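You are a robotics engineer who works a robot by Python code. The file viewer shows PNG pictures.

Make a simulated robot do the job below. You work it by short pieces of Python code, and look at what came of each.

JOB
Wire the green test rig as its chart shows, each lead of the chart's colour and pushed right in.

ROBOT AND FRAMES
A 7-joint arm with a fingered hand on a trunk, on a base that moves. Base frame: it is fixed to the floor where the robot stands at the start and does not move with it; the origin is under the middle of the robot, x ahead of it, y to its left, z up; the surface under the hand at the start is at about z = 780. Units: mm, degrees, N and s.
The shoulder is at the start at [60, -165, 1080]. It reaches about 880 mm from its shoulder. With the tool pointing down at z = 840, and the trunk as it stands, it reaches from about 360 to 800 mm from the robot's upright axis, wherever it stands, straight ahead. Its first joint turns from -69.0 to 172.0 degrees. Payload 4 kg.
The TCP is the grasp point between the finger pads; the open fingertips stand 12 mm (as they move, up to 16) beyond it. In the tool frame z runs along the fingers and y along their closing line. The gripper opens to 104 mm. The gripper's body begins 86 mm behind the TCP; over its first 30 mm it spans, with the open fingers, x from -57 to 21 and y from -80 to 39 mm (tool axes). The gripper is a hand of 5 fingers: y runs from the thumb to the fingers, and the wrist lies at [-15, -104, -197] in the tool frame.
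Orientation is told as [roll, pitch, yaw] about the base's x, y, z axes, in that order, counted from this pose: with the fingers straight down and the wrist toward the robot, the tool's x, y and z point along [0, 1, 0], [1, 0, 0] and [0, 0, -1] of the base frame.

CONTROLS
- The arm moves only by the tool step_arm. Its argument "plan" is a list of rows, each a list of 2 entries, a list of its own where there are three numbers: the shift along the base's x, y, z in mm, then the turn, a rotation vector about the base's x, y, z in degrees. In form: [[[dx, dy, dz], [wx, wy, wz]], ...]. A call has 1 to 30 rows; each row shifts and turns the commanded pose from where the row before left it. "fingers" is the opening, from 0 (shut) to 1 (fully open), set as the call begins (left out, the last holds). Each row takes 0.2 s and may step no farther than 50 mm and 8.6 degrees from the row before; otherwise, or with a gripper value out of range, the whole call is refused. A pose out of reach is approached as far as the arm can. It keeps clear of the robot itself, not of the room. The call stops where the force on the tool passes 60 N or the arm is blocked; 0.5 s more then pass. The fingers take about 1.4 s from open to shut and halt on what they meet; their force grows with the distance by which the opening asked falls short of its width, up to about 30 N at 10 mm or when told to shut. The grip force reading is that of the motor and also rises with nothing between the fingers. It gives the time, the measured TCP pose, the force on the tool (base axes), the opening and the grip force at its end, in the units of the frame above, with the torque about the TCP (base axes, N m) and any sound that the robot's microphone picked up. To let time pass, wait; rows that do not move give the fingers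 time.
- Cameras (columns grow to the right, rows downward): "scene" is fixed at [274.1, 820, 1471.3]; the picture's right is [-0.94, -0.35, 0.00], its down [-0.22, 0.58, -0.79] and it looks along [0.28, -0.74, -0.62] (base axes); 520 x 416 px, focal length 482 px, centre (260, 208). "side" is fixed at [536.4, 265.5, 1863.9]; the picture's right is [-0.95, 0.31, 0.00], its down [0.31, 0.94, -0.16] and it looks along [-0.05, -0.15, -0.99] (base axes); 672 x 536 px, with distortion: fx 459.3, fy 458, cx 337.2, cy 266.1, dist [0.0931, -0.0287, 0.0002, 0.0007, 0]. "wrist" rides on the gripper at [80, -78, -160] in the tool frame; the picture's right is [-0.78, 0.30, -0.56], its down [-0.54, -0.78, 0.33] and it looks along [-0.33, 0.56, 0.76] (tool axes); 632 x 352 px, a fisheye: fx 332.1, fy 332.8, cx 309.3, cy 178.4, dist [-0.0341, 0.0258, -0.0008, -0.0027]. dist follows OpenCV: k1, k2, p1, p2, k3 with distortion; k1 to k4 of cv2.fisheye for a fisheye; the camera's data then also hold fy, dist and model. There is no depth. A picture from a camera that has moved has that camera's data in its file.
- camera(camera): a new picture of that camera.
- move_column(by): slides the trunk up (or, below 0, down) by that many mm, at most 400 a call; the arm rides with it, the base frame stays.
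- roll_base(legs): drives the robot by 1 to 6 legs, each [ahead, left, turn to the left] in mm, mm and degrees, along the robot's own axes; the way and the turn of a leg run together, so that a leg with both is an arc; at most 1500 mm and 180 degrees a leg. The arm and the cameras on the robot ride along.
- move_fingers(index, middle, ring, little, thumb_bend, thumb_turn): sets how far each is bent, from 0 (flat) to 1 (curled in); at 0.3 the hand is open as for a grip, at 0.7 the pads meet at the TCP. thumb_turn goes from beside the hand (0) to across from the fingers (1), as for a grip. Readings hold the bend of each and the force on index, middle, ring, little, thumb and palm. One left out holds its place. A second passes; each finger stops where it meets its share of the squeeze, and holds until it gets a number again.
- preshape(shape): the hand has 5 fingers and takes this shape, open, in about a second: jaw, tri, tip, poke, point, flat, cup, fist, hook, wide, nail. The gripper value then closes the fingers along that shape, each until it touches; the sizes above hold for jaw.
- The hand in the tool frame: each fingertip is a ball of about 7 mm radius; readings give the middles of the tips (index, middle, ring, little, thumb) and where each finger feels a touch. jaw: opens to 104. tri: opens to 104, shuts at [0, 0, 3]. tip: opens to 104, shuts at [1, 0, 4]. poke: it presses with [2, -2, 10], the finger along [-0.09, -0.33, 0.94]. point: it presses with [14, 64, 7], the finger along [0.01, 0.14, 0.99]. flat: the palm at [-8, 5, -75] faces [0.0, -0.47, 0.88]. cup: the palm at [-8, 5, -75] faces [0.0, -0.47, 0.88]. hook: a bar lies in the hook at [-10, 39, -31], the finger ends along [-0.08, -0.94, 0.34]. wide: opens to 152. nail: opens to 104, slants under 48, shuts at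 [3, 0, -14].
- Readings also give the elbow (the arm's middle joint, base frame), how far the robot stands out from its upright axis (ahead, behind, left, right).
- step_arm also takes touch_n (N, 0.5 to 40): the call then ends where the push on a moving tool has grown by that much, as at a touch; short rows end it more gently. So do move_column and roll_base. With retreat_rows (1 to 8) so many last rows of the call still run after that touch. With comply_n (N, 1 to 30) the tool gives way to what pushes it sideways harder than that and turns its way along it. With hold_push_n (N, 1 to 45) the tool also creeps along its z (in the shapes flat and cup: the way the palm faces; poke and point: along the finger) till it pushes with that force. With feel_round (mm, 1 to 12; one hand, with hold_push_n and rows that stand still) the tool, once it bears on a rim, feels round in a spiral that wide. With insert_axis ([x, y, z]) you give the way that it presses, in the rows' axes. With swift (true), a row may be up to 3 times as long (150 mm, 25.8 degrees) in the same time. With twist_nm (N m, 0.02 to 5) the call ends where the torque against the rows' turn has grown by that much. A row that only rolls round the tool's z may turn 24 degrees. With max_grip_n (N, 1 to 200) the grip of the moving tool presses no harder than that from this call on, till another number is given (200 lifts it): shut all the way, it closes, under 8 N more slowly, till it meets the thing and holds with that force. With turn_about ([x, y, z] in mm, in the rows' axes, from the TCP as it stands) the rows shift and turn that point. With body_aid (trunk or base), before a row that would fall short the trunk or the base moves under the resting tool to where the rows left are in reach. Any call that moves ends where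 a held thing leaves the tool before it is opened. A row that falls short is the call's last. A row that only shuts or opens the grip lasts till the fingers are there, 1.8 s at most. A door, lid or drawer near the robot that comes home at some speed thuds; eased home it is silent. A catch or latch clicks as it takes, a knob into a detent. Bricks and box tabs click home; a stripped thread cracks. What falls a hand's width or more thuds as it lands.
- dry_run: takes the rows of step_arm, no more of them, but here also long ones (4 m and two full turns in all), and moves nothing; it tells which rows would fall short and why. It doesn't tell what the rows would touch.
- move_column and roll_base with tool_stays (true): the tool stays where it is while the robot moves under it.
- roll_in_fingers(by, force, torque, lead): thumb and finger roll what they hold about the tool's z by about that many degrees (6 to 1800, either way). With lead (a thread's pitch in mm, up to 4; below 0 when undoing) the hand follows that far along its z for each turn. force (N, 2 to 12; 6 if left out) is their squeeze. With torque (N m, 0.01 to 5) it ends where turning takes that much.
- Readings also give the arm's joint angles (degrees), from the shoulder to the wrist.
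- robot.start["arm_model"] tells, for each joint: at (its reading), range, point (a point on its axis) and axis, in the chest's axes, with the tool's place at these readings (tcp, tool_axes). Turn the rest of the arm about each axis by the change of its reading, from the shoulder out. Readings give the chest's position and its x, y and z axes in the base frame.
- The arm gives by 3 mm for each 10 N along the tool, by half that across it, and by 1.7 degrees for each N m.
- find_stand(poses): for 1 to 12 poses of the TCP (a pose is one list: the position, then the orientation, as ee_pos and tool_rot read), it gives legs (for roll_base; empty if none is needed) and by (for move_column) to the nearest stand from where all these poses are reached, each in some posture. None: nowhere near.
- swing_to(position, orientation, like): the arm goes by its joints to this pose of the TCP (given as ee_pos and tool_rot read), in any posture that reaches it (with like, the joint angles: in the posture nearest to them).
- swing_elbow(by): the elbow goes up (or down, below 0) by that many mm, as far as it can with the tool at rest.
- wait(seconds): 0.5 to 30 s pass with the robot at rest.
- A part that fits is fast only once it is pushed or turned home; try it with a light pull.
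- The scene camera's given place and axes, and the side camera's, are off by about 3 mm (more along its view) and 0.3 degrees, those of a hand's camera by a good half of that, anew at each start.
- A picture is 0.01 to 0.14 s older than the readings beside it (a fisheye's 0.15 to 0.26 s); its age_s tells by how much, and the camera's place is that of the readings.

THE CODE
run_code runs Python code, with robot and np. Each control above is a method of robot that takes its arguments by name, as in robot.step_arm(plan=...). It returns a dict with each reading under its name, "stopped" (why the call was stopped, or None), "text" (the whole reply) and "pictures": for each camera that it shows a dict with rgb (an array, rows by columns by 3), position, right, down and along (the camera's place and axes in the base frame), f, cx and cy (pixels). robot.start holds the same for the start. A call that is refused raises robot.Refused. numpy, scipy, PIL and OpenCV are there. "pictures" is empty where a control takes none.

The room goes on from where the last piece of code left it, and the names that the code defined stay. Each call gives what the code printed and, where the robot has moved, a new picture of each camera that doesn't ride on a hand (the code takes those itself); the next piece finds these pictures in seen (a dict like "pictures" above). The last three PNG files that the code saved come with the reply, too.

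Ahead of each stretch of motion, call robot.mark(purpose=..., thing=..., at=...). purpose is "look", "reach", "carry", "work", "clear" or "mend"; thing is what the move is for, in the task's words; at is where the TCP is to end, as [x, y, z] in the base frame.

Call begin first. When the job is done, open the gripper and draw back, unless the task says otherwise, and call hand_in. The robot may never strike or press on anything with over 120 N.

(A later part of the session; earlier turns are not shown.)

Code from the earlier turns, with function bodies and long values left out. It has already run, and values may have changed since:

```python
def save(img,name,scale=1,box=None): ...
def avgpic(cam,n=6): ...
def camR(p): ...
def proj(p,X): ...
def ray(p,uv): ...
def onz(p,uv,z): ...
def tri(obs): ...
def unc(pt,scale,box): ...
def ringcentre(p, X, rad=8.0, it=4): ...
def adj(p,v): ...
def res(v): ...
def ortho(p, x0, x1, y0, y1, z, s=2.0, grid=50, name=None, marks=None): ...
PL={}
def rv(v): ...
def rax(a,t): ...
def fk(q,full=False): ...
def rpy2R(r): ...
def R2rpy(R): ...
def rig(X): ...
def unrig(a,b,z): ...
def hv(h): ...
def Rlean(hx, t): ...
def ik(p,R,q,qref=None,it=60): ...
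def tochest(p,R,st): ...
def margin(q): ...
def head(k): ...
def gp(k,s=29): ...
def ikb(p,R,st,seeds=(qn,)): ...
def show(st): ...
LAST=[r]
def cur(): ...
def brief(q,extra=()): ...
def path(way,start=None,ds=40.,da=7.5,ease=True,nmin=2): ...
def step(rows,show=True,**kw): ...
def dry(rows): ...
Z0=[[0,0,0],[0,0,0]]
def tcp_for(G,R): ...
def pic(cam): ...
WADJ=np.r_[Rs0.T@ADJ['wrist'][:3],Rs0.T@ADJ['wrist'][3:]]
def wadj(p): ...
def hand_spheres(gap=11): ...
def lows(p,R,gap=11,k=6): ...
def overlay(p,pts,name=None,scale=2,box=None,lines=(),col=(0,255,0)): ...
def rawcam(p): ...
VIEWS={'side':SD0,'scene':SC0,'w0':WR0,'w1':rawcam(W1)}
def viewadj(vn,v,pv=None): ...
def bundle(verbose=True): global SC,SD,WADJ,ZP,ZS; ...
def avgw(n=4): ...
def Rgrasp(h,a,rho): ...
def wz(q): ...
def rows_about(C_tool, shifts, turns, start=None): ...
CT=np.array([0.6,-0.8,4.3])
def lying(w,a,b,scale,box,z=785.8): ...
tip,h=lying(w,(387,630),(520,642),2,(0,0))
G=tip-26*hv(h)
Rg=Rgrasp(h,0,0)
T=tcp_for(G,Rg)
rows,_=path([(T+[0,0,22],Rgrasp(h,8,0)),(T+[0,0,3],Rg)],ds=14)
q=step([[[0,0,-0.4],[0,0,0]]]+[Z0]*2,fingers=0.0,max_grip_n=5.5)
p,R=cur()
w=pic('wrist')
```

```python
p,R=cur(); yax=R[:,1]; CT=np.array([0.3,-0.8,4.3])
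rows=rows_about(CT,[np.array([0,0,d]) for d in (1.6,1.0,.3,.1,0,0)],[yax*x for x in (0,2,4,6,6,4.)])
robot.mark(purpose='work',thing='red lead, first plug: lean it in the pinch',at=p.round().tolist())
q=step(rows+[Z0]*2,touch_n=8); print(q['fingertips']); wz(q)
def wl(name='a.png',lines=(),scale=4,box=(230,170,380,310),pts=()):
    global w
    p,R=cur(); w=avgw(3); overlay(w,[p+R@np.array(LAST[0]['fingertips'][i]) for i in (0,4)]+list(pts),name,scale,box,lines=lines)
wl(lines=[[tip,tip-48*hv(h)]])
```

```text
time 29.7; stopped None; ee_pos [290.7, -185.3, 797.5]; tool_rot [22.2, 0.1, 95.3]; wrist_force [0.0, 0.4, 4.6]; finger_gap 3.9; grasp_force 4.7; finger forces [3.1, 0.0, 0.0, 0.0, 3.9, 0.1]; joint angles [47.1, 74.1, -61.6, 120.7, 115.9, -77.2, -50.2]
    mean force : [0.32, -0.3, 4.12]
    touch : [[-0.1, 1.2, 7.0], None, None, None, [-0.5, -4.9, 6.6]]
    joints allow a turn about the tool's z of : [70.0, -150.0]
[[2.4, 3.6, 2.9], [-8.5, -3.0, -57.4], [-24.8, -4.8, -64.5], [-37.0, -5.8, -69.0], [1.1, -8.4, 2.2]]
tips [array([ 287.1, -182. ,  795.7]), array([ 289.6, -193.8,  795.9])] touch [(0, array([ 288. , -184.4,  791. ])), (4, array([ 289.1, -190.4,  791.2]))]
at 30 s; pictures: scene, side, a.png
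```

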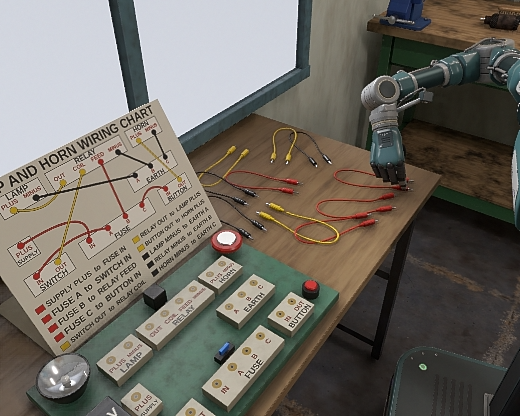

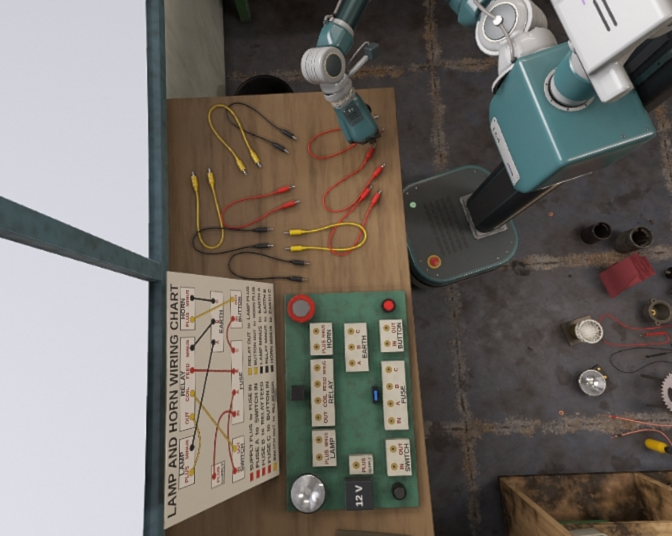

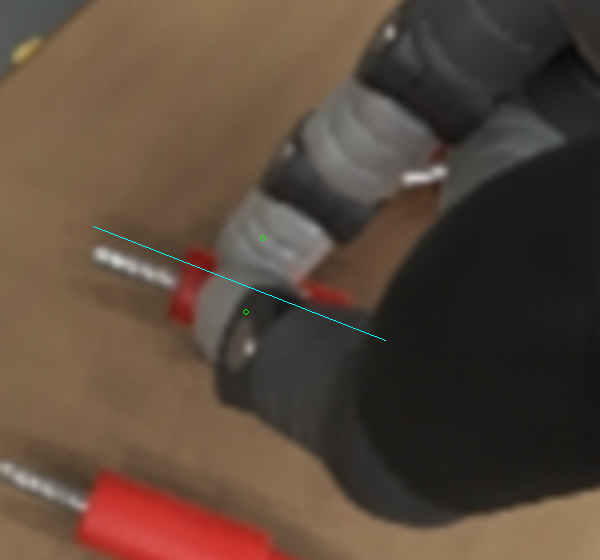

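```python
p,R=cur(); Rg=Rgrasp(h,0,0); T=tcp_for(G,Rg)
robot.mark(purpose='mend',thing='red lead, first plug: change to the nail pinch',at=(T+[0,0,18]).round().tolist())
rows,_=path([(T+[0,0,18],Rg)],ds=8,da=6)
q=step(rows,fingers=0.2)
q=robot.preshape(shape='nail'); LAST[0]=q; brief(q); print(q['fingertips'])
q=step([Z0],fingers=0.21); print(q['fingertips'],q['bend'])
wl(scale=5,box=(220,140,420,330))
overlay(pic('scene'),[],'b.png',8,(360,120,460,220))
```

```text
time 31.2; stopped None; ee_pos [287.3, -187.5, 806.6]; tool_rot [0.0, -0.1, 95.2]; wrist_force [0.1, -0.2, 0.4]; finger_gap 19.7; grasp_force 0.0; finger forces [0.1, 0.0, 0.0, 0.0, 0.1, 0.0]; joint angles [43.1, 88.4, -59.5, 135.3, 109.3, -56.9, -59.8]
    joints allow a turn about the tool's z of : [30.0, -170.0]
time 32.1; stopped None; ee_pos [287.3, -187.5, 806.7]; tool_rot [0.1, -0.1, 95.2]; wrist_force [-0.9, -0.1, -0.8]; finger_gap 91.4; grasp_force 0.0; finger forces [0.1, 0.0, 0.0, 0.0, 0.0, 0.1]; joint angles [43.2, 88.4, -59.5, 135.3, 109.4, -57.0, -59.8]
[[-0.3, 57.8, 1.5], [-9.2, -3.8, -48.0], [-25.5, -7.7, -55.8], [-36.7, -8.0, -61.7], [0.4, -59.1, 2.0]]
time 34.7; stopped None; ee_pos [287.2, -187.4, 806.7]; tool_rot [0.1, -0.1, 95.2]; wrist_force [0.8, -0.3, 0.4]; finger_gap 22.2; grasp_force 0.0; finger forces [0.0, 0.0, 0.1, 0.0, 0.0, 0.1]; joint angles [43.2, 88.4, -59.5, 135.3, 109.4, -57.0, -59.8]
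    mean force : [-0.01, 0.05, -0.08]
    joints allow a turn about the tool's z of : [30.0, -170.0]
[[3.2, 17.0, -13.5], [-9.1, -3.9, -46.8], [-25.3, -6.4, -55.5], [-36.7, -8.0, -61.7], [3.5, -18.7, -15.1]] [0.72, 0.93, 0.95, 0.96, 0.5, 1.0]
at 35 s; pictures: scene, side, a.png, b.png
```

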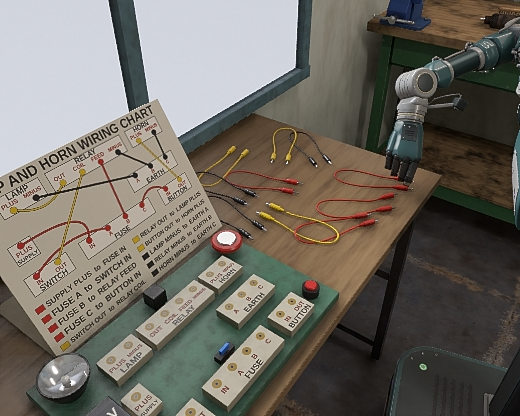

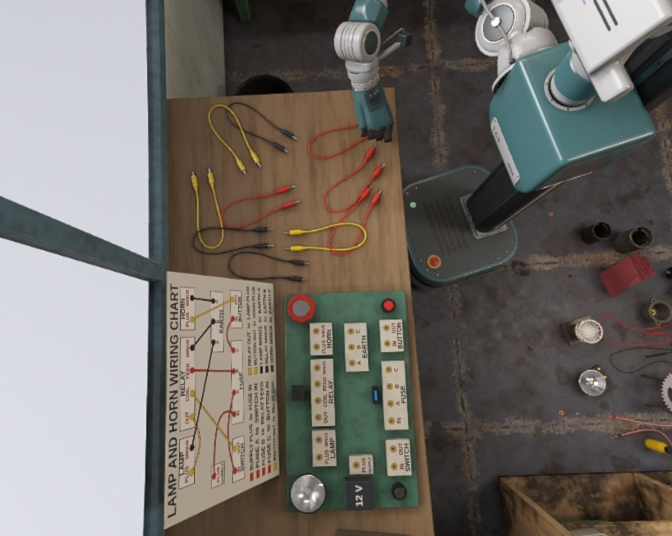

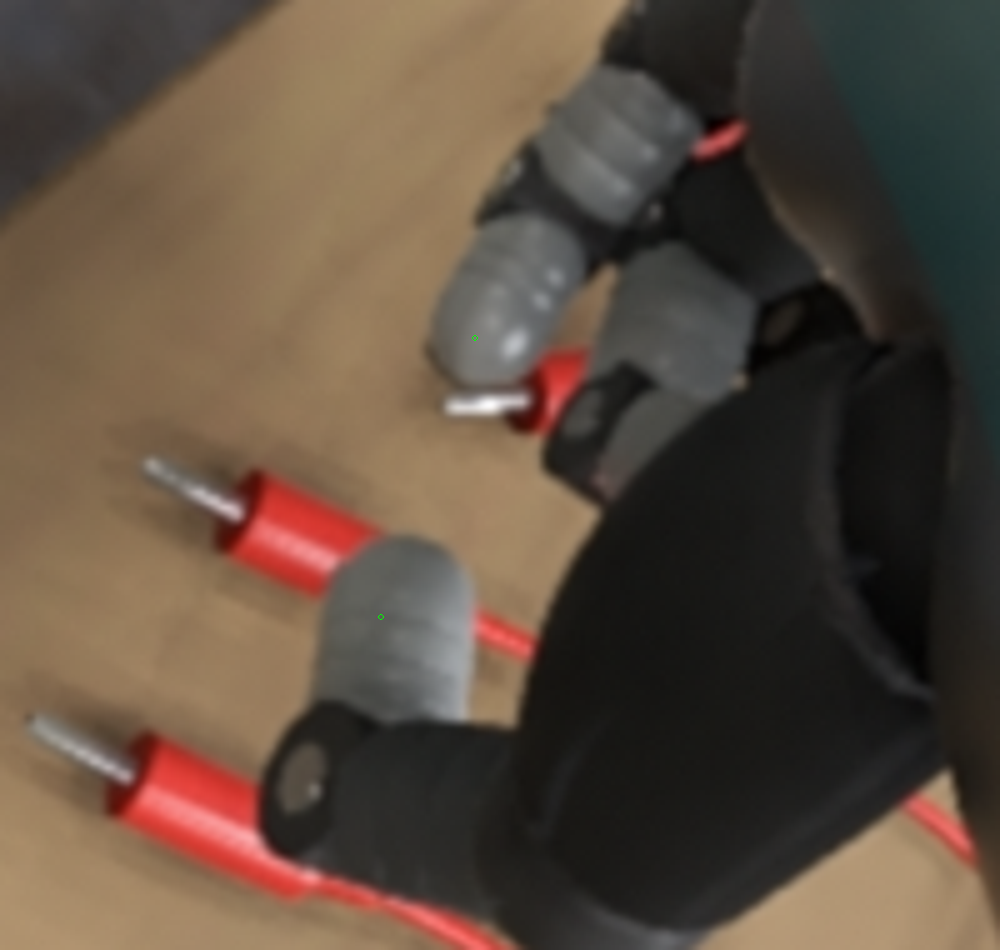

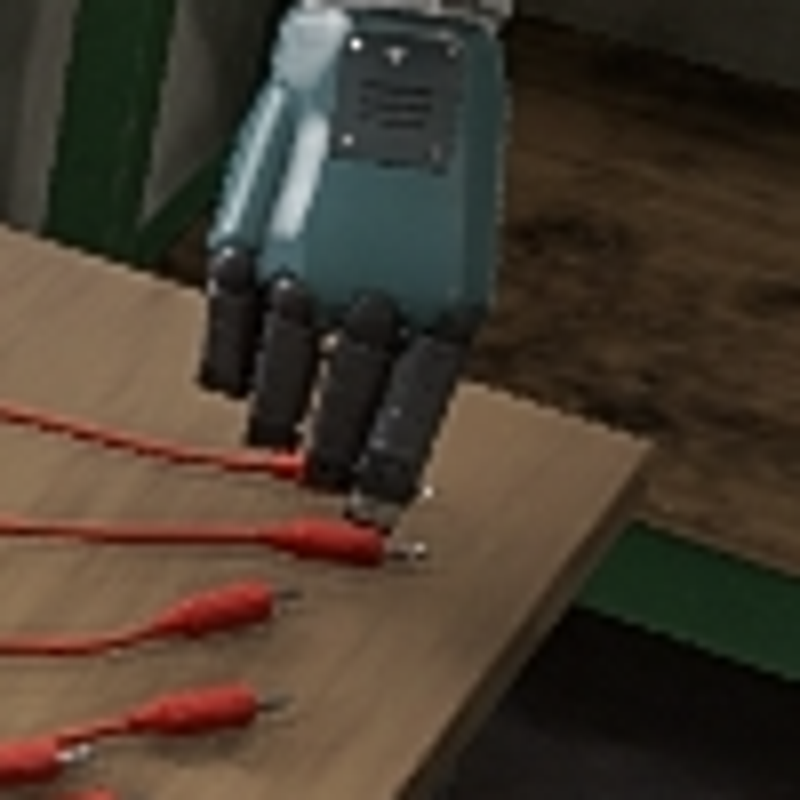

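```python
_,h=lying(w,(110,810),(300,897),5,(220,140),z=784)
tip,_=lying(w,(28,718),(135,778),5,(220,140)); print(PL['R4a'])
PCN=np.array([3.3,-0.9,-14.2])
G=tip-25*hv(h); G[2]=788; Rg=Rgrasp(h,24,-1); T=G-Rg@PCN
robot.mark(purpose='reach',thing='red lead, first plug',at=T.round().tolist())
p,R=cur()
rows,_=path([(T+[0,0,20],Rgrasp(h,20,-1)),(T+[0,0,5],Rg)],ds=12,da=6); dry(rows)
q=step(rows,fingers=0.19)
q=step([[[0,0,-1.0],[0,0,0]]]*10,touch_n=4); wz(q)
wl(lines=[[tip,tip-48*hv(h)]],scale=4,box=(220,150,400,330))
```

```text
tip [ 282.15 -230.44  784.  ] len 27.2 heading -174.5
tip [ 267.71 -226.63  785.8 ] len 14.8 heading -177.1
(array([ 268.15, -224.69,  786.  ]), array([ 317.79, -222.83,  786.  ]))
DRY: every row is in reach
fingertips at the last pose, as now bent (base frame): [[292.0, -204.0, 792.0], [319.0, -223.0, 817.0], [337.0, -224.0, 818.0], [350.0, -224.0, 820.0], [296.0, -240.0, 793.0]]
time 36.6; stopped None; ee_pos [290.6, -219.0, 780.9]; tool_rot [23.9, -1.5, 95.8]; wrist_force [-0.9, -0.2, 8.4]; finger_gap 20.0; grasp_force 0.1; finger forces [9.0, 0.0, 0.0, 0.0, 0.0, 0.0]; joint angles [43.2, 76.6, -60.6, 115.4, 118.8, -79.6, -58.9]
    touch : [[-1.3, 32.3, -12.3], None, None, None, None]
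    joints allow a turn about the tool's z of : [80.0, -140.0]
time 37.7; stopped stopped in row 3: the force on the tool changed by as much as was asked; the commanded pose now lies on the row's line, as far along as the tool got; ee_pos [289.6, -219.9, 782.7]; tool_rot [23.9, -1.8, 95.9]; wrist_force [-1.2, 0.8, 4.5]; finger_gap 18.9; grasp_force 0.1; finger forces [5.1, 0.0, 0.1, 0.0, 0.0, 0.0]; joint angles [43.2, 76.6, -60.5, 115.3, 119.0, -79.8, -59.1]
    touch : [[-1.5, 33.7, -11.3], None, None, None, None]
    joints allow a turn about the tool's z of : [80.0, -140.0]
    stopped in row 3 : the force on the tool changed by as much as was asked; the commanded pose now lies on the row's line, as far along as the tool got
tips [array([ 291. , -203.5,  796.1]), array([ 294.5, -237.4,  796.9])] touch [(0, array([ 292.1, -186.1,  793.5]))]
at 38 s; pictures: scene, side, a.png
```

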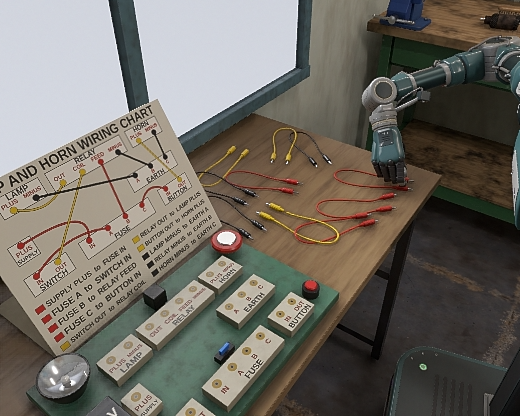

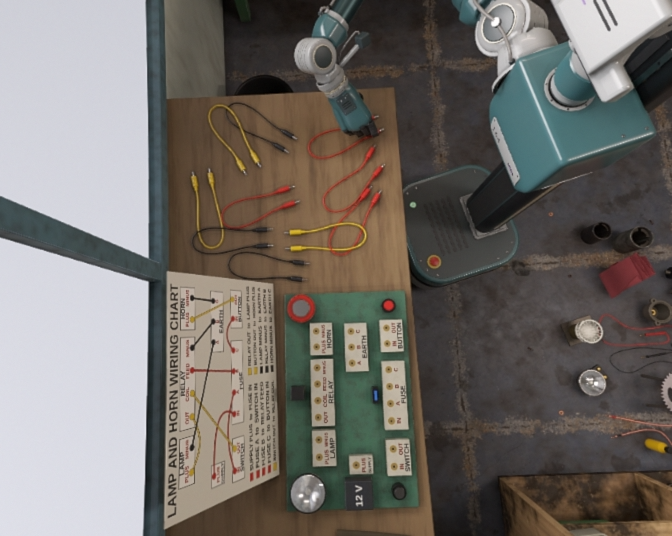

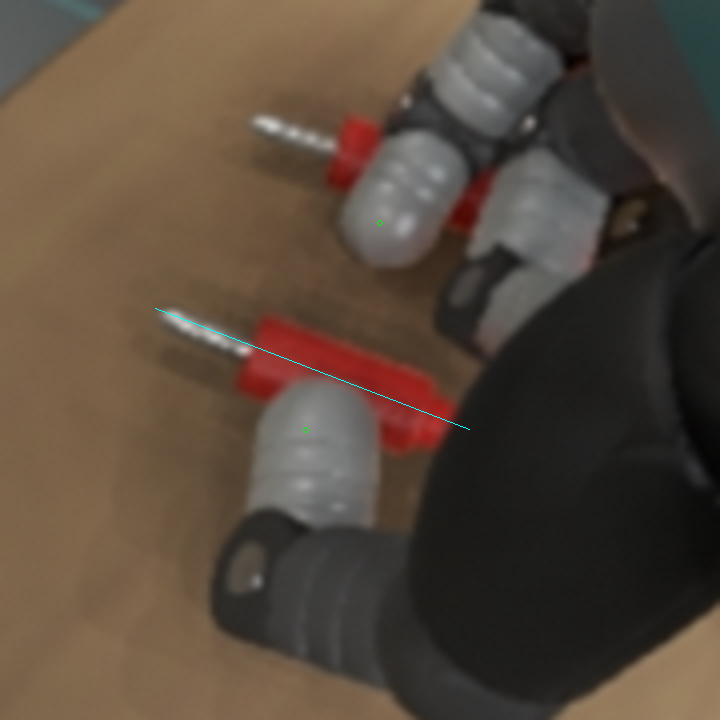

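```python
ortho(w,210,350,-290,-130,780,5,grid=10,name='a.png')
ortho(adj(VIEWS['w1'],np.r_[VIEWS['w1']['tool'][1]@WADJ[:3],VIEWS['w1']['tool'][1]@WADJ[3:]]),210,400,-240,160,780,2.5,grid=20,name='b.png')
```

```text
at 38 s; pictures: a.png, b.png
```

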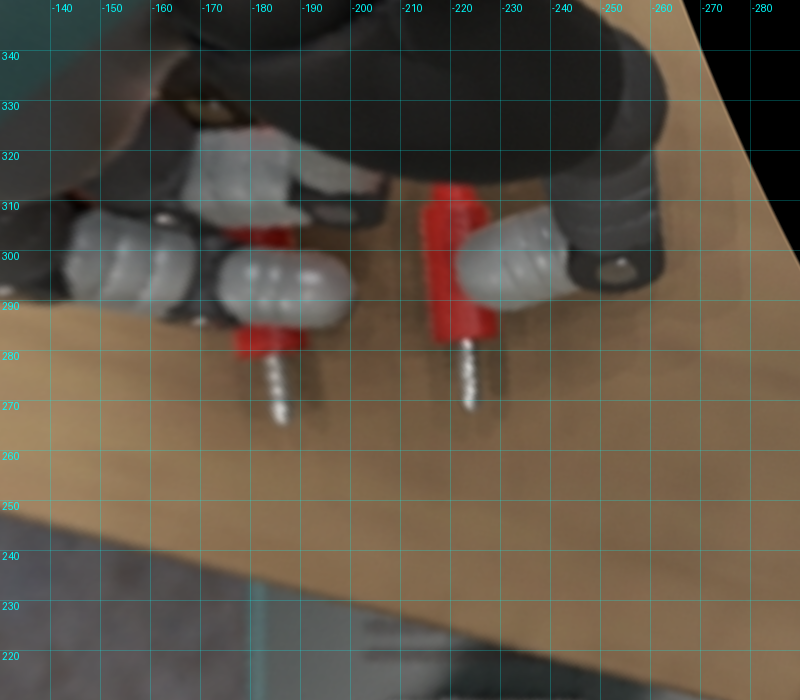

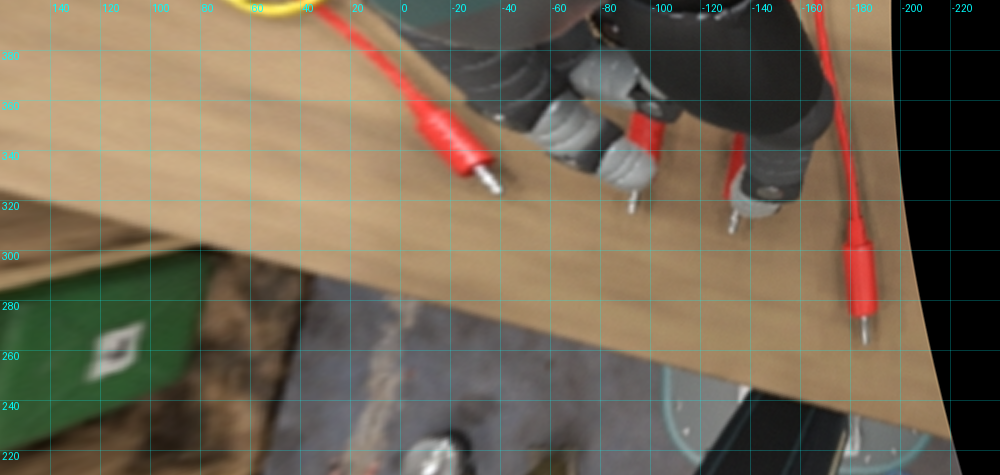

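```python
EH=165.4; EO=hv(EH); EP=np.array([247.6,-130,780.])
def over(X): return float((np.array(X)-EP)@EO)
tip=np.array([268.6,-226.0,786]); h=184.5
G=tip-26*hv(h); G[2]=789.6; Rg=Rgrasp(h,42,2); T=tcp_for(G,Rg)
robot.mark(purpose='mend',thing='red lead, first plug: back to the fingertip pinch',at=T.round().tolist())
rows,_=path([(cur()[0]+[0,0,14],Rgrasp(h,28,0)),(T+[0,0,24],Rg)],ds=12,da=6)
q=step(rows,show=False)
q=robot.preshape(shape='tip'); LAST[0]=q
q=step([Z0],fingers=0.19,show=False)
rows,_=path([(T+[0,0,3],Rg)],ds=10); q=step(rows)
q=step([[[0,0,-0.8],[0,0,0]]]*8,touch_n=2.5); wz(q)
q=step([Z0],fingers=0.0,max_grip_n=3); wz(q)
wl('a.png',lines=[[tip,tip-48*hv(h)]])
p,R=cur(); rows,_=path([(p+30*hv(180),Rgrasp(178,42,2))],ds=9)
robot.mark(purpose='carry',thing='red lead, first plug: slide it to the table edge',at=(p+70*hv(178)).round().tolist())
q=step(rows,touch_n=8); wz(q); p2,R2=cur()
wl('b.png',lines=[[p2+R2@R.T@(x-p) for x in (tip,tip-48*hv(h))]])
```

```text
time 42.8; stopped None; ee_pos [296.5, -222.5, 793.3]; tool_rot [42.0, 1.8, 94.6]; wrist_force [-0.6, -0.1, -0.5]; finger_gap 18.4; grasp_force 0.0; finger forces [0.0, 0.1, 0.0, 0.0, 0.0, 0.0]; joint angles [46.8, 67.2, -61.9, 104.5, 122.3, -94.8, -46.3]
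    joints allow a turn about the tool's z of : [220.0, -120.0]
time 44.3; stopped stopped in row 5: the force on the tool changed by as much as was asked; the commanded pose now lies on the row's line, as far along as the tool got; ee_pos [296.0, -221.9, 792.1]; tool_rot [42.0, 1.7, 94.5]; wrist_force [0.0, -0.3, 1.6]; finger_gap 18.4; grasp_force 0.0; finger forces [1.8, 0.0, 0.0, 0.0, 0.0, 0.0]; joint angles [46.6, 67.1, -61.9, 104.5, 122.2, -94.7, -46.4]
    touch : [[-5.1, 18.1, 11.3], None, None, None, None]
    joints allow a turn about the tool's z of : [220.0, -120.0]
    stopped in row 5 : the force on the tool changed by as much as was asked; the commanded pose now lies on the row's line, as far along as the tool got
tips [array([ 292.5, -205.5,  788.7]), array([ 294.7, -239.5,  790.4])] touch [(0, array([ 290.8, -204.5,  779.8]))]
time 45.6; stopped None; ee_pos [295.5, -223.4, 792.5]; tool_rot [42.0, 1.8, 94.6]; wrist_force [0.2, -0.6, 0.6]; finger_gap 5.5; grasp_force 3.3; finger forces [2.7, 0.0, 0.0, 0.0, 3.4, 0.0]; joint angles [46.6, 67.2, -61.9, 104.3, 122.1, -94.8, -46.6]
    mean force : [-0.11, -0.03, 1.37]
    touch : [[0.4, 5.1, 6.2], None, None, None, [-0.6, -5.7, 4.5]]
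    joints allow a turn about the tool's z of : [220.0, -120.0]
tips [array([ 291.5, -213.7,  790.7]), array([ 294.4, -235.9,  790.7])] touch [(0, array([ 290.7, -218.8,  788. ])), (4, array([ 293.4, -229.4,  788.9]))]
time 47.2; stopped None; ee_pos [264.6, -222.6, 792.7]; tool_rot [42.0, 1.9, 88.1]; wrist_force [0.1, 0.0, 0.2]; finger_gap 5.4; grasp_force 2.8; finger forces [2.4, 0.0, 0.0, 0.0, 2.6, 0.1]; joint angles [42.3, 74.7, -61.3, 111.2, 124.4, -86.8, -44.9]
    touch : [[-0.7, 4.9, 5.4], None, None, None, [-1.7, -5.6, 4.8]]
    joints allow a turn about the tool's z of : [210.0, -130.0]
tips [array([ 261.7, -212.6,  790.9]), array([ 262.1, -234.9,  790.9])] touch [(0, array([ 261.7, -217.8,  788.1])), (4, array([ 262.5, -228.3,  788.2]))]
at 47 s; pictures: scene, side, a.png, b.png
```

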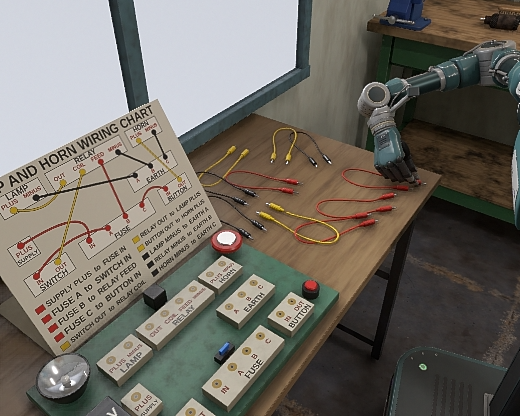

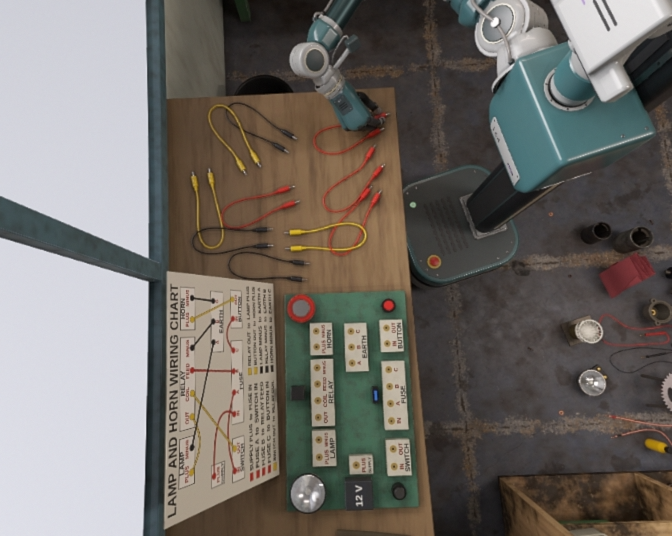

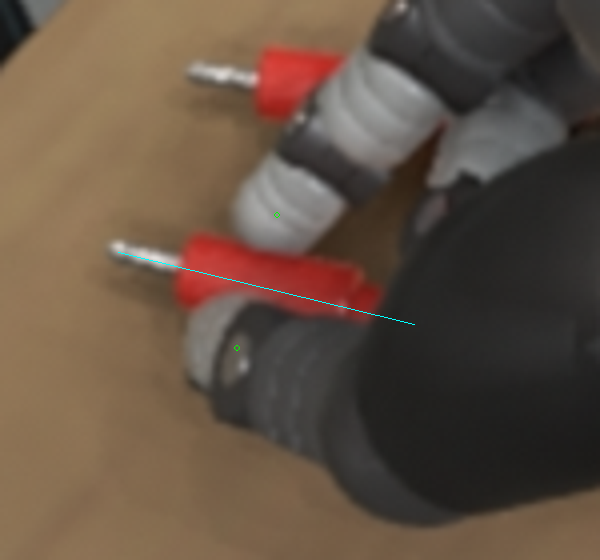

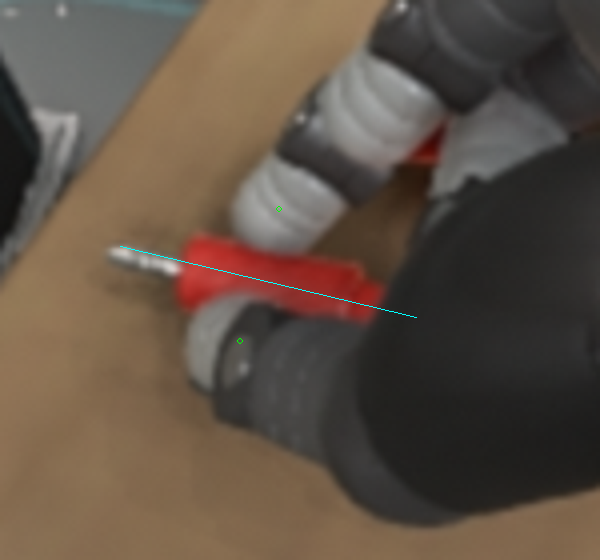

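```python
p,R=cur()
robot.mark(purpose='carry',thing='red lead, first plug: lift',at=(p+[0,0,30]).round().tolist())
q=step([[[0,0,dz],[0,0,0]] for dz in (1,1.5,2,3,5,7,7,4)]+[Z0]*2); wz(q); print(q['fingertips'])
wl('a.png')
overlay(pic('scene'),[],'b.png',8,(350,120,460,220))
```

```text
time 49.3; stopped None; ee_pos [266.5, -222.2, 822.4]; tool_rot [42.0, 1.9, 88.1]; wrist_force [-0.7, -0.1, -0.3]; finger_gap 5.4; grasp_force 2.9; finger forces [2.4, 0.0, 0.1, 0.0, 2.5, 0.0]; joint angles [44.3, 76.0, -59.2, 113.1, 126.9, -88.9, -42.1]
    mean force : [-0.32, 0.06, -0.47]
    touch : [[0.3, 5.2, 6.1], None, None, None, [-0.6, -6.2, 4.8]]
    joints allow a turn about the tool's z of : [210.0, -130.0]
tips [array([ 263.6, -212.2,  820.6]), array([ 264. , -234.5,  820.6])] touch [(0, array([ 262.4, -217. ,  817.9])), (4, array([ 263.5, -228.4,  818.6]))]
[[1.4, 10.0, 3.3], [-9.0, -3.2, -52.4], [-24.7, -5.6, -60.3], [-36.2, -7.1, -66.4], [0.1, -12.3, 3.0]]
at 49 s; pictures: scene, side, a.png, b.png
```

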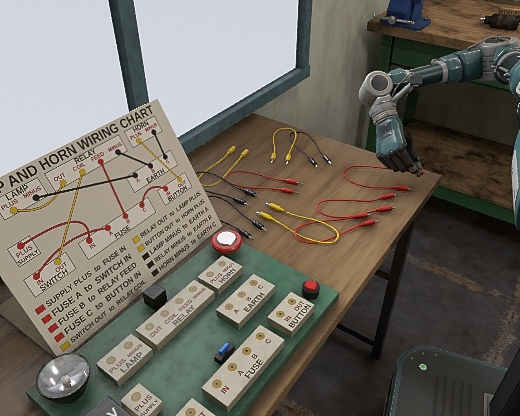

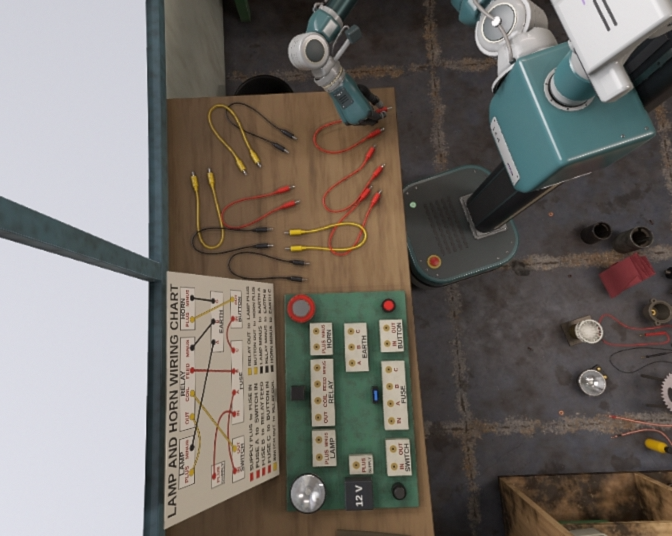

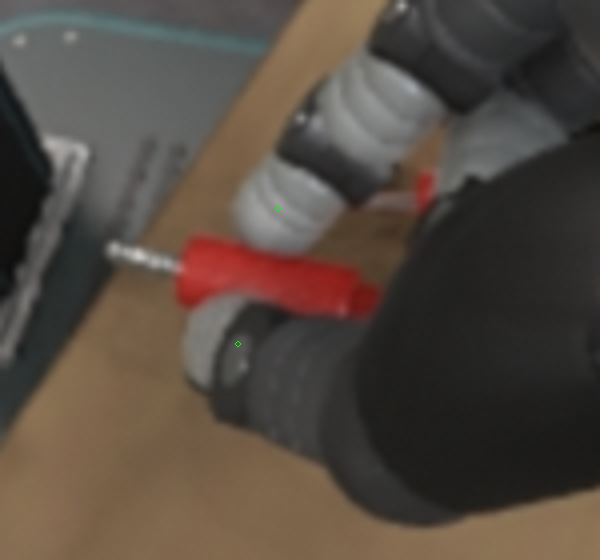

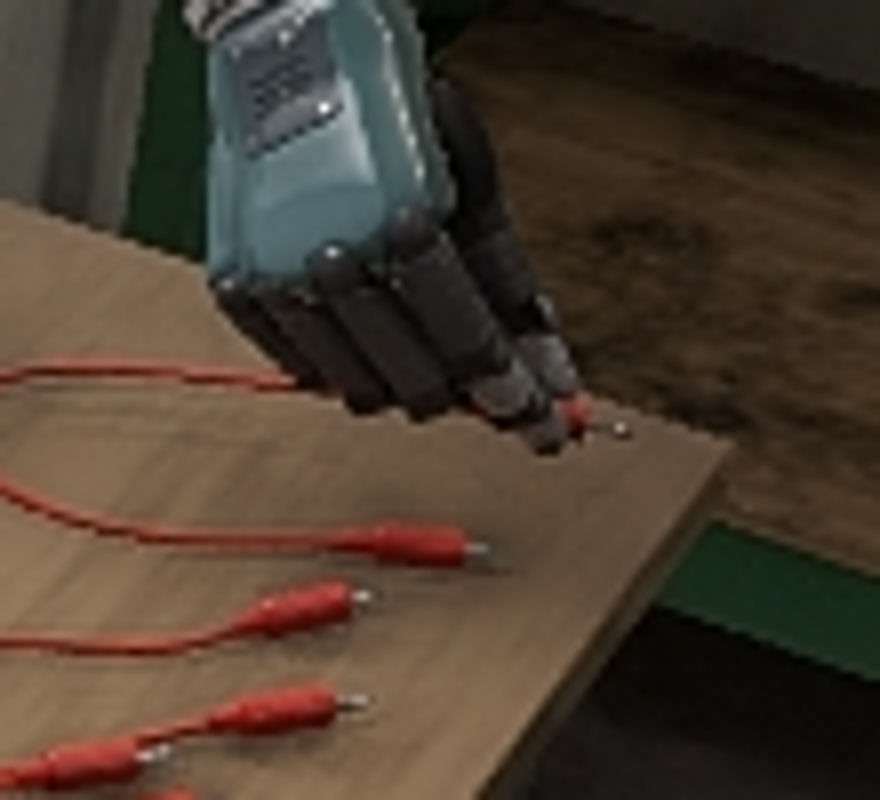

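```python
p,R=cur()
R1=Rlean(168,-20); way=[(np.array([300,-215,900.]),Rlean(175,28)),(np.array([400,-195,1010.]),R1)]
rows,_=path(way,ds=24,da=6); print(len(rows)); dry(rows)
robot.mark(purpose='carry',thing='red lead, first plug',at=[400,-195,1010])
q=step(rows); wz(q)
wl('a.png')
overlay(pic('scene'),[],'b.png',4,(260,0,500,240))
```

```text
12
DRY: every row is in reach
fingertips at the last pose, as now bent (base frame): [[402.0, -186.0, 1006.0], [389.0, -197.0, 1063.0], [401.0, -202.0, 1076.0], [409.0, -205.0, 1086.0], [398.0, -208.0, 1008.0]]
time 51.3; stopped stopped in row 8: the held thing left the tool; the commanded pose is now the measured one; ee_pos [325.2, -208.1, 941.0]; tool_rot [13.5, 1.1, 82.5]; wrist_force [0.7, 0.1, 0.0]; finger_gap 0.1; grasp_force 3.4; finger forces [0.0, 0.0, 0.0, 0.0, 0.1, 0.0]; joint angles [57.0, 81.5, -44.3, 123.6, 125.4, -83.0, -35.3]
    joints allow a turn about the tool's z of : [60.0, -150.0]
    heard : thud
    stopped in row 8 : the held thing left the tool; the commanded pose is now the measured one
tips [array([ 323.5, -202.4,  936.5]), array([ 323.6, -214.7,  938.3])] touch []
at 51 s; pictures: scene, side, a.png, b.png
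```

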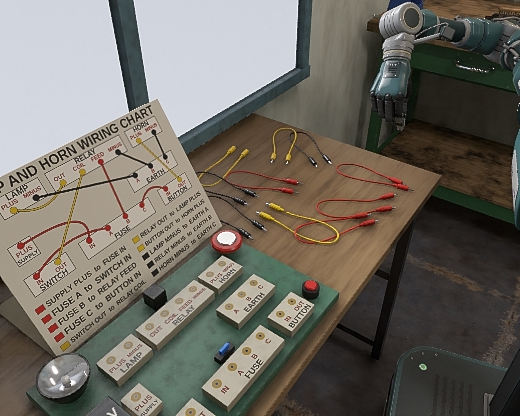

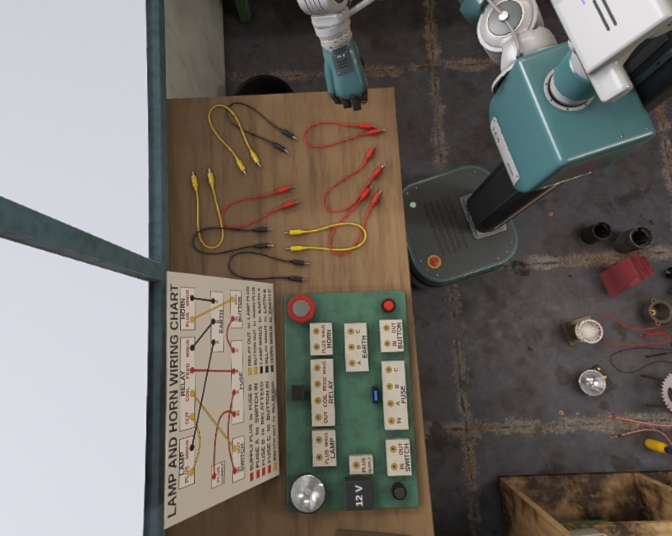

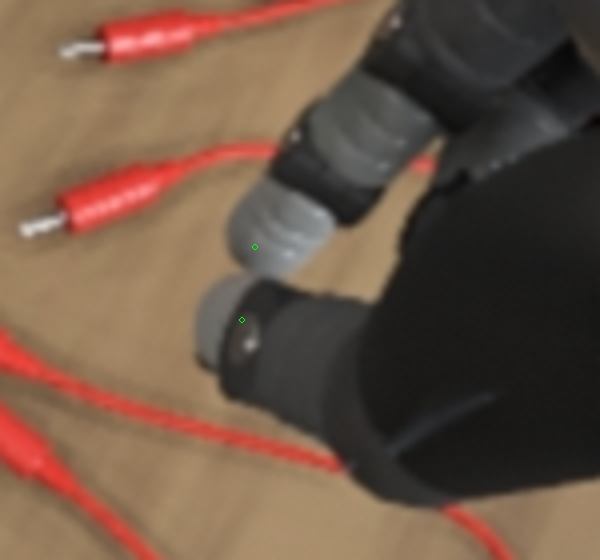

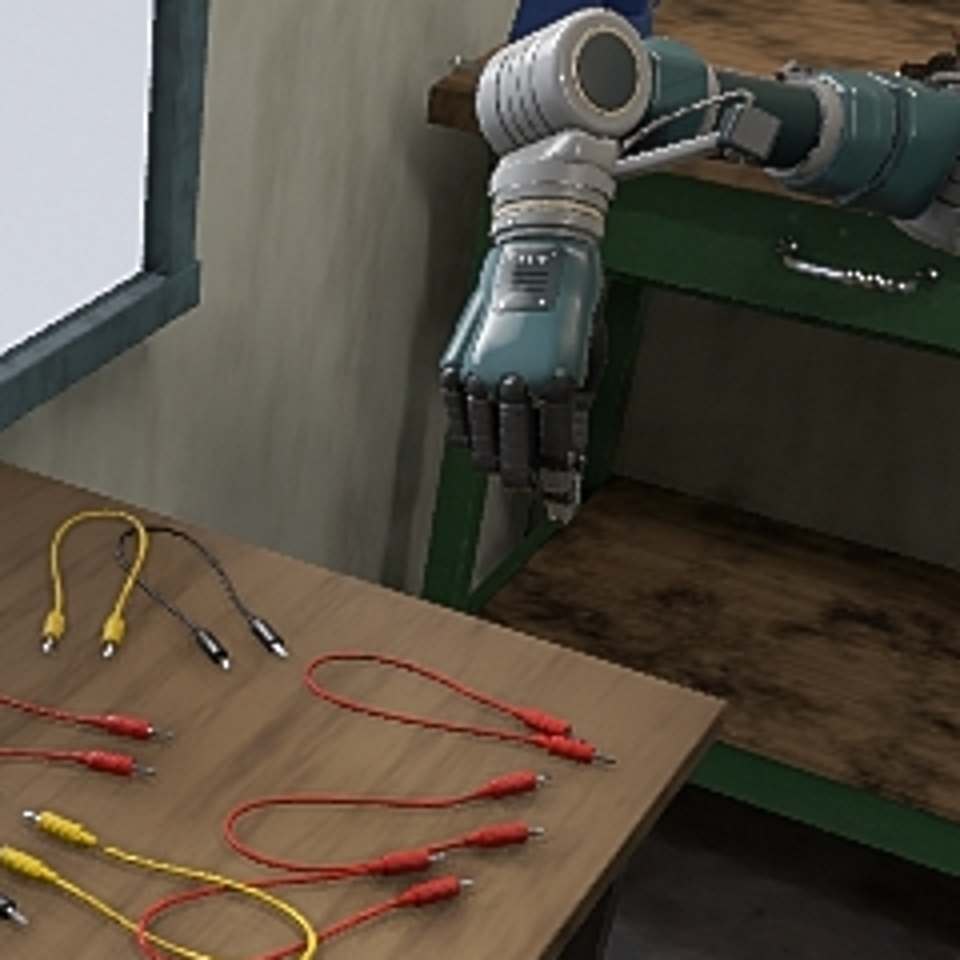

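```python
w=avgw()
ortho(w,220,480,-270,0,786,4,grid=20,name='a.png')
ortho(pic('side'),220,480,-270,0,786,3,grid=20,name='b.png')
```

```text
at 51 s; pictures: a.png, b.png
```

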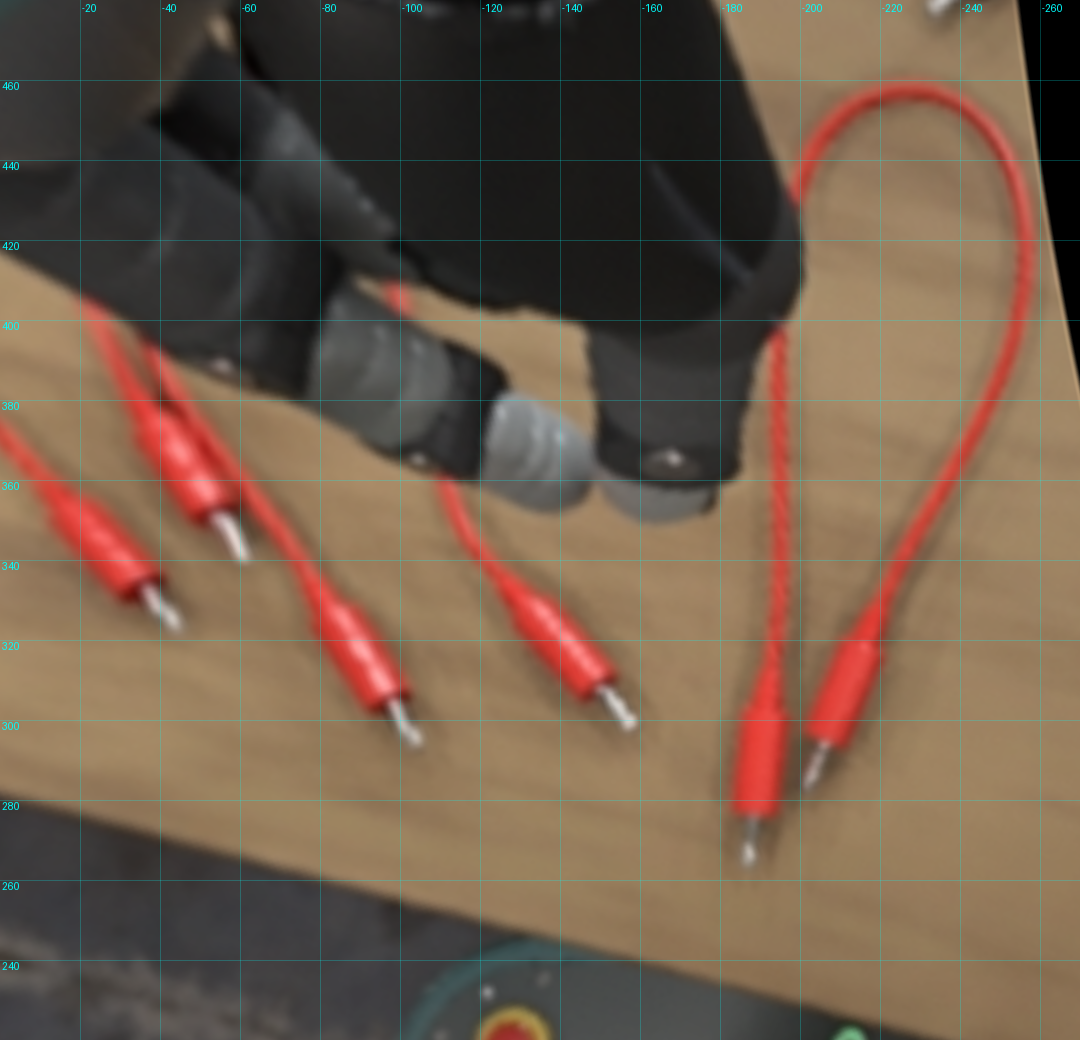

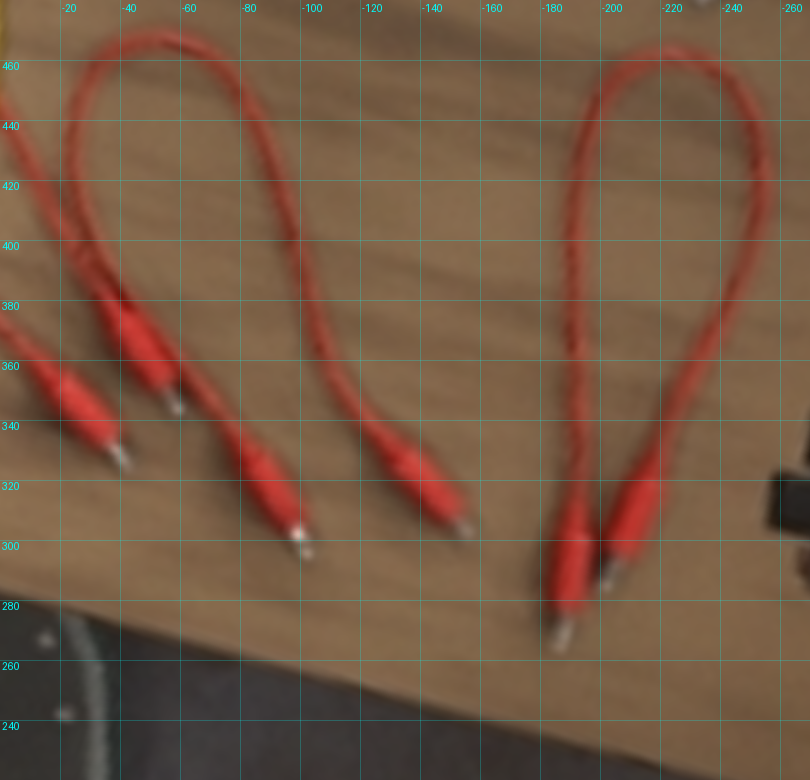

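```python
PC=np.array([0.6,-1.1,3.2])
tip=np.array([298.5,-158.0,786]); h=224.0
G=tip-25*hv(h); G[2]=789.6; Rg=Rgrasp(h,36,3); T=tcp_for(G,Rg)
rows,_=path([(T+[0,0,30],Rg),(T+[0,0,3.5],Rg)],ds=30,da=7); d=dry(rows)
if d.get('every row is in reach') is not None or 'every row is in reach' in d['text']:
    robot.mark(purpose='reach',thing='red lead, first plug',at=T.round().tolist())
    q=step(rows,fingers=0.19)
    q=step([[[0,0,-0.8],[0,0,0]]]*9,touch_n=2.5); wz(q)
    wl('a.png',lines=[[tip,tip-48*hv(h)]])
```

```text
DRY: every row is in reach
fingertips at the last pose, as now bent (base frame): [[311.0, -136.0, 791.0], [344.0, -115.0, 828.0], [359.0, -104.0, 826.0], [370.0, -96.0, 824.0], [321.0, -144.0, 793.0]]
time 53.7; stopped None; ee_pos [318.0, -137.4, 795.0]; tool_rot [35.9, 2.9, 134.0]; wrist_force [-0.1, -0.5, 0.4]; finger_gap 18.5; grasp_force 0.0; finger forces [0.0, 0.0, 0.0, 0.1, 0.0, 0.1]; joint angles [65.5, 43.2, -80.4, 104.6, 115.3, -104.9, -55.5]
    joints allow a turn about the tool's z of : [230.0, -120.0]
time 55.1; stopped stopped in row 4: the force on the tool changed by as much as was asked; the commanded pose now lies on the row's line, as far along as the tool got; ee_pos [317.3, -137.1, 792.9]; tool_rot [35.8, 2.8, 134.0]; wrist_force [0.0, -0.2, 1.5]; finger_gap 20.0; grasp_force 0.1; finger forces [1.1, 0.0, 0.1, 0.0, 0.0, 0.1]; joint angles [65.2, 43.1, -80.4, 104.4, 115.0, -104.8, -55.7]
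    touch : [[-5.6, 17.7, 11.2], None, None, None, None]
    joints allow a turn about the tool's z of : [230.0, -120.0]
    stopped in row 4 : the force on the tool changed by as much as was asked; the commanded pose now lies on the row's line, as far along as the tool got
tips [array([ 303.9, -127.8,  789. ]), array([ 328.7, -151.7,  790.5])] touch [(0, array([ 304. , -126.2,  779.7]))]
at 55 s; pictures: scene, side, a.png
```

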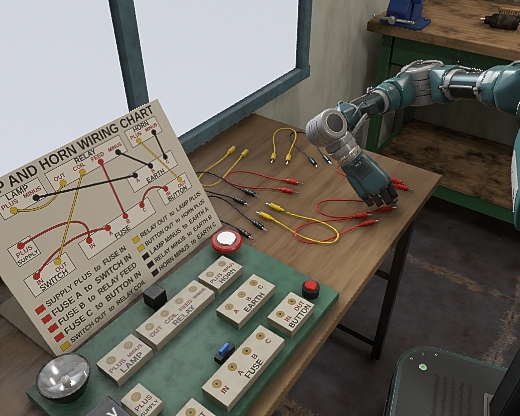

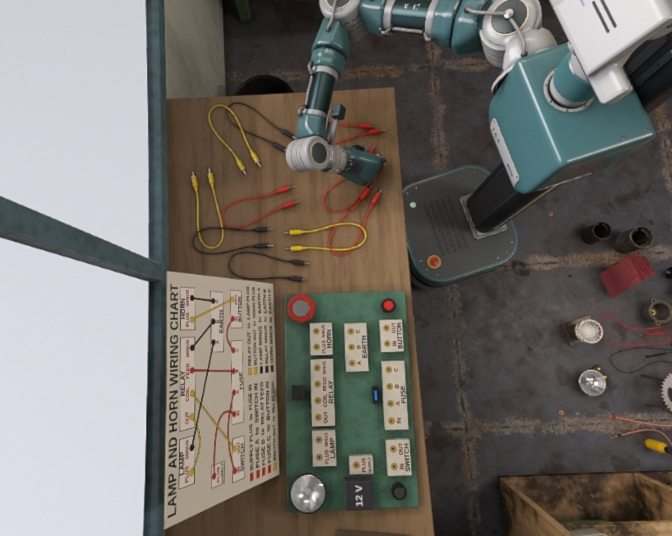

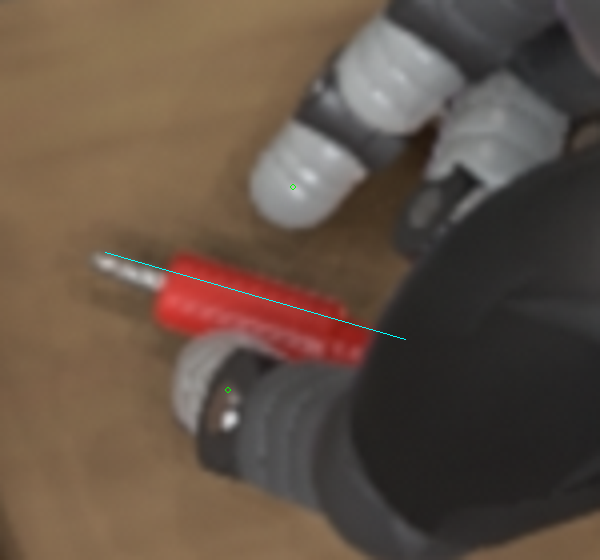

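```python
q=step([Z0],fingers=0.0,max_grip_n=3); wz(q)
p,R=cur(); C=p+R@PC
def edge_pt(y,d): return np.array([247.6+0.26*(y+130),y,0])+d*EO
Ce=edge_pt(-146,5); Ce[2]=C[2]-0.3
Re=Rgrasp(170,36,3); Rm=Rgrasp(190,36,3); Cm=np.array([280,-149,C[2]-0.2])
rows,_=path([(tcp_for(Cm,Rm),Rm),(tcp_for(Ce,Re),Re)],ds=11,da=6); print(len(rows)); dry(rows)
robot.mark(purpose='carry',thing='red lead, first plug: slide it to the table edge',at=tcp_for(Ce,Re).round().tolist())
q=step(rows); wz(q); p,R=cur(); print('over the edge',over(p+R@PC))
wl('a.png',lines=[[edge_pt(y,0)+[0,0,780] for y in range(-200,-90,10)]])
overlay(pic('scene'),[],'b.png',8,(350,150,450,230))
```

```text
time 56.4; stopped None; ee_pos [317.3, -137.1, 792.7]; tool_rot [35.8, 2.8, 134.0]; wrist_force [-0.4, 0.1, 0.4]; finger_gap 6.4; grasp_force 3.2; finger forces [3.3, 0.1, 0.0, 0.1, 3.8, 0.1]; joint angles [65.2, 43.1, -80.4, 104.4, 114.9, -104.7, -55.7]
    mean force : [0.32, 0.29, 0.97]
    touch : [[0.6, 5.8, 5.9], None, None, None, [-1.2, -4.6, 2.8]]
    joints allow a turn about the tool's z of : [230.0, -120.0]
tips [array([ 308.3, -132.4,  789.3]), array([ 323.7, -146.7,  791.1])] touch [(0, array([ 310.6, -135.8,  788. ])), (4, array([ 320.1, -141. ,  790. ]))]
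10
DRY: every row is in reach
fingertips at the last pose, as now bent (base frame): [[240.0, -134.0, 790.0], [277.0, -152.0, 830.0], [294.0, -159.0, 827.0], [306.0, -162.0, 825.0], [237.0, -155.0, 792.0]]
time 58.8; stopped None; ee_pos [239.5, -144.5, 791.9]; tool_rot [36.1, 3.0, 79.9]; wrist_force [0.2, 0.0, -0.1]; finger_gap 5.0; grasp_force 3.3; finger forces [3.1, 0.0, 0.0, 0.0, 3.1, 0.0]; joint angles [51.2, 76.5, -74.0, 127.2, 117.9, -65.8, -31.0]
    touch : [[0.2, 4.4, 5.8], None, None, None, [-0.8, -4.8, 4.4]]
    joints allow a turn about the tool's z of : [50.0, -170.0]
tips [array([ 238. , -134.5,  788.5]), array([ 235.4, -155.4,  790.3])] touch [(0, array([ 236.7, -139.8,  787.1])), (4, array([ 236.7, -149.1,  788.1]))]
over the edge 6.45100221478168
at 59 s; pictures: scene, side, a.png, b.png
```

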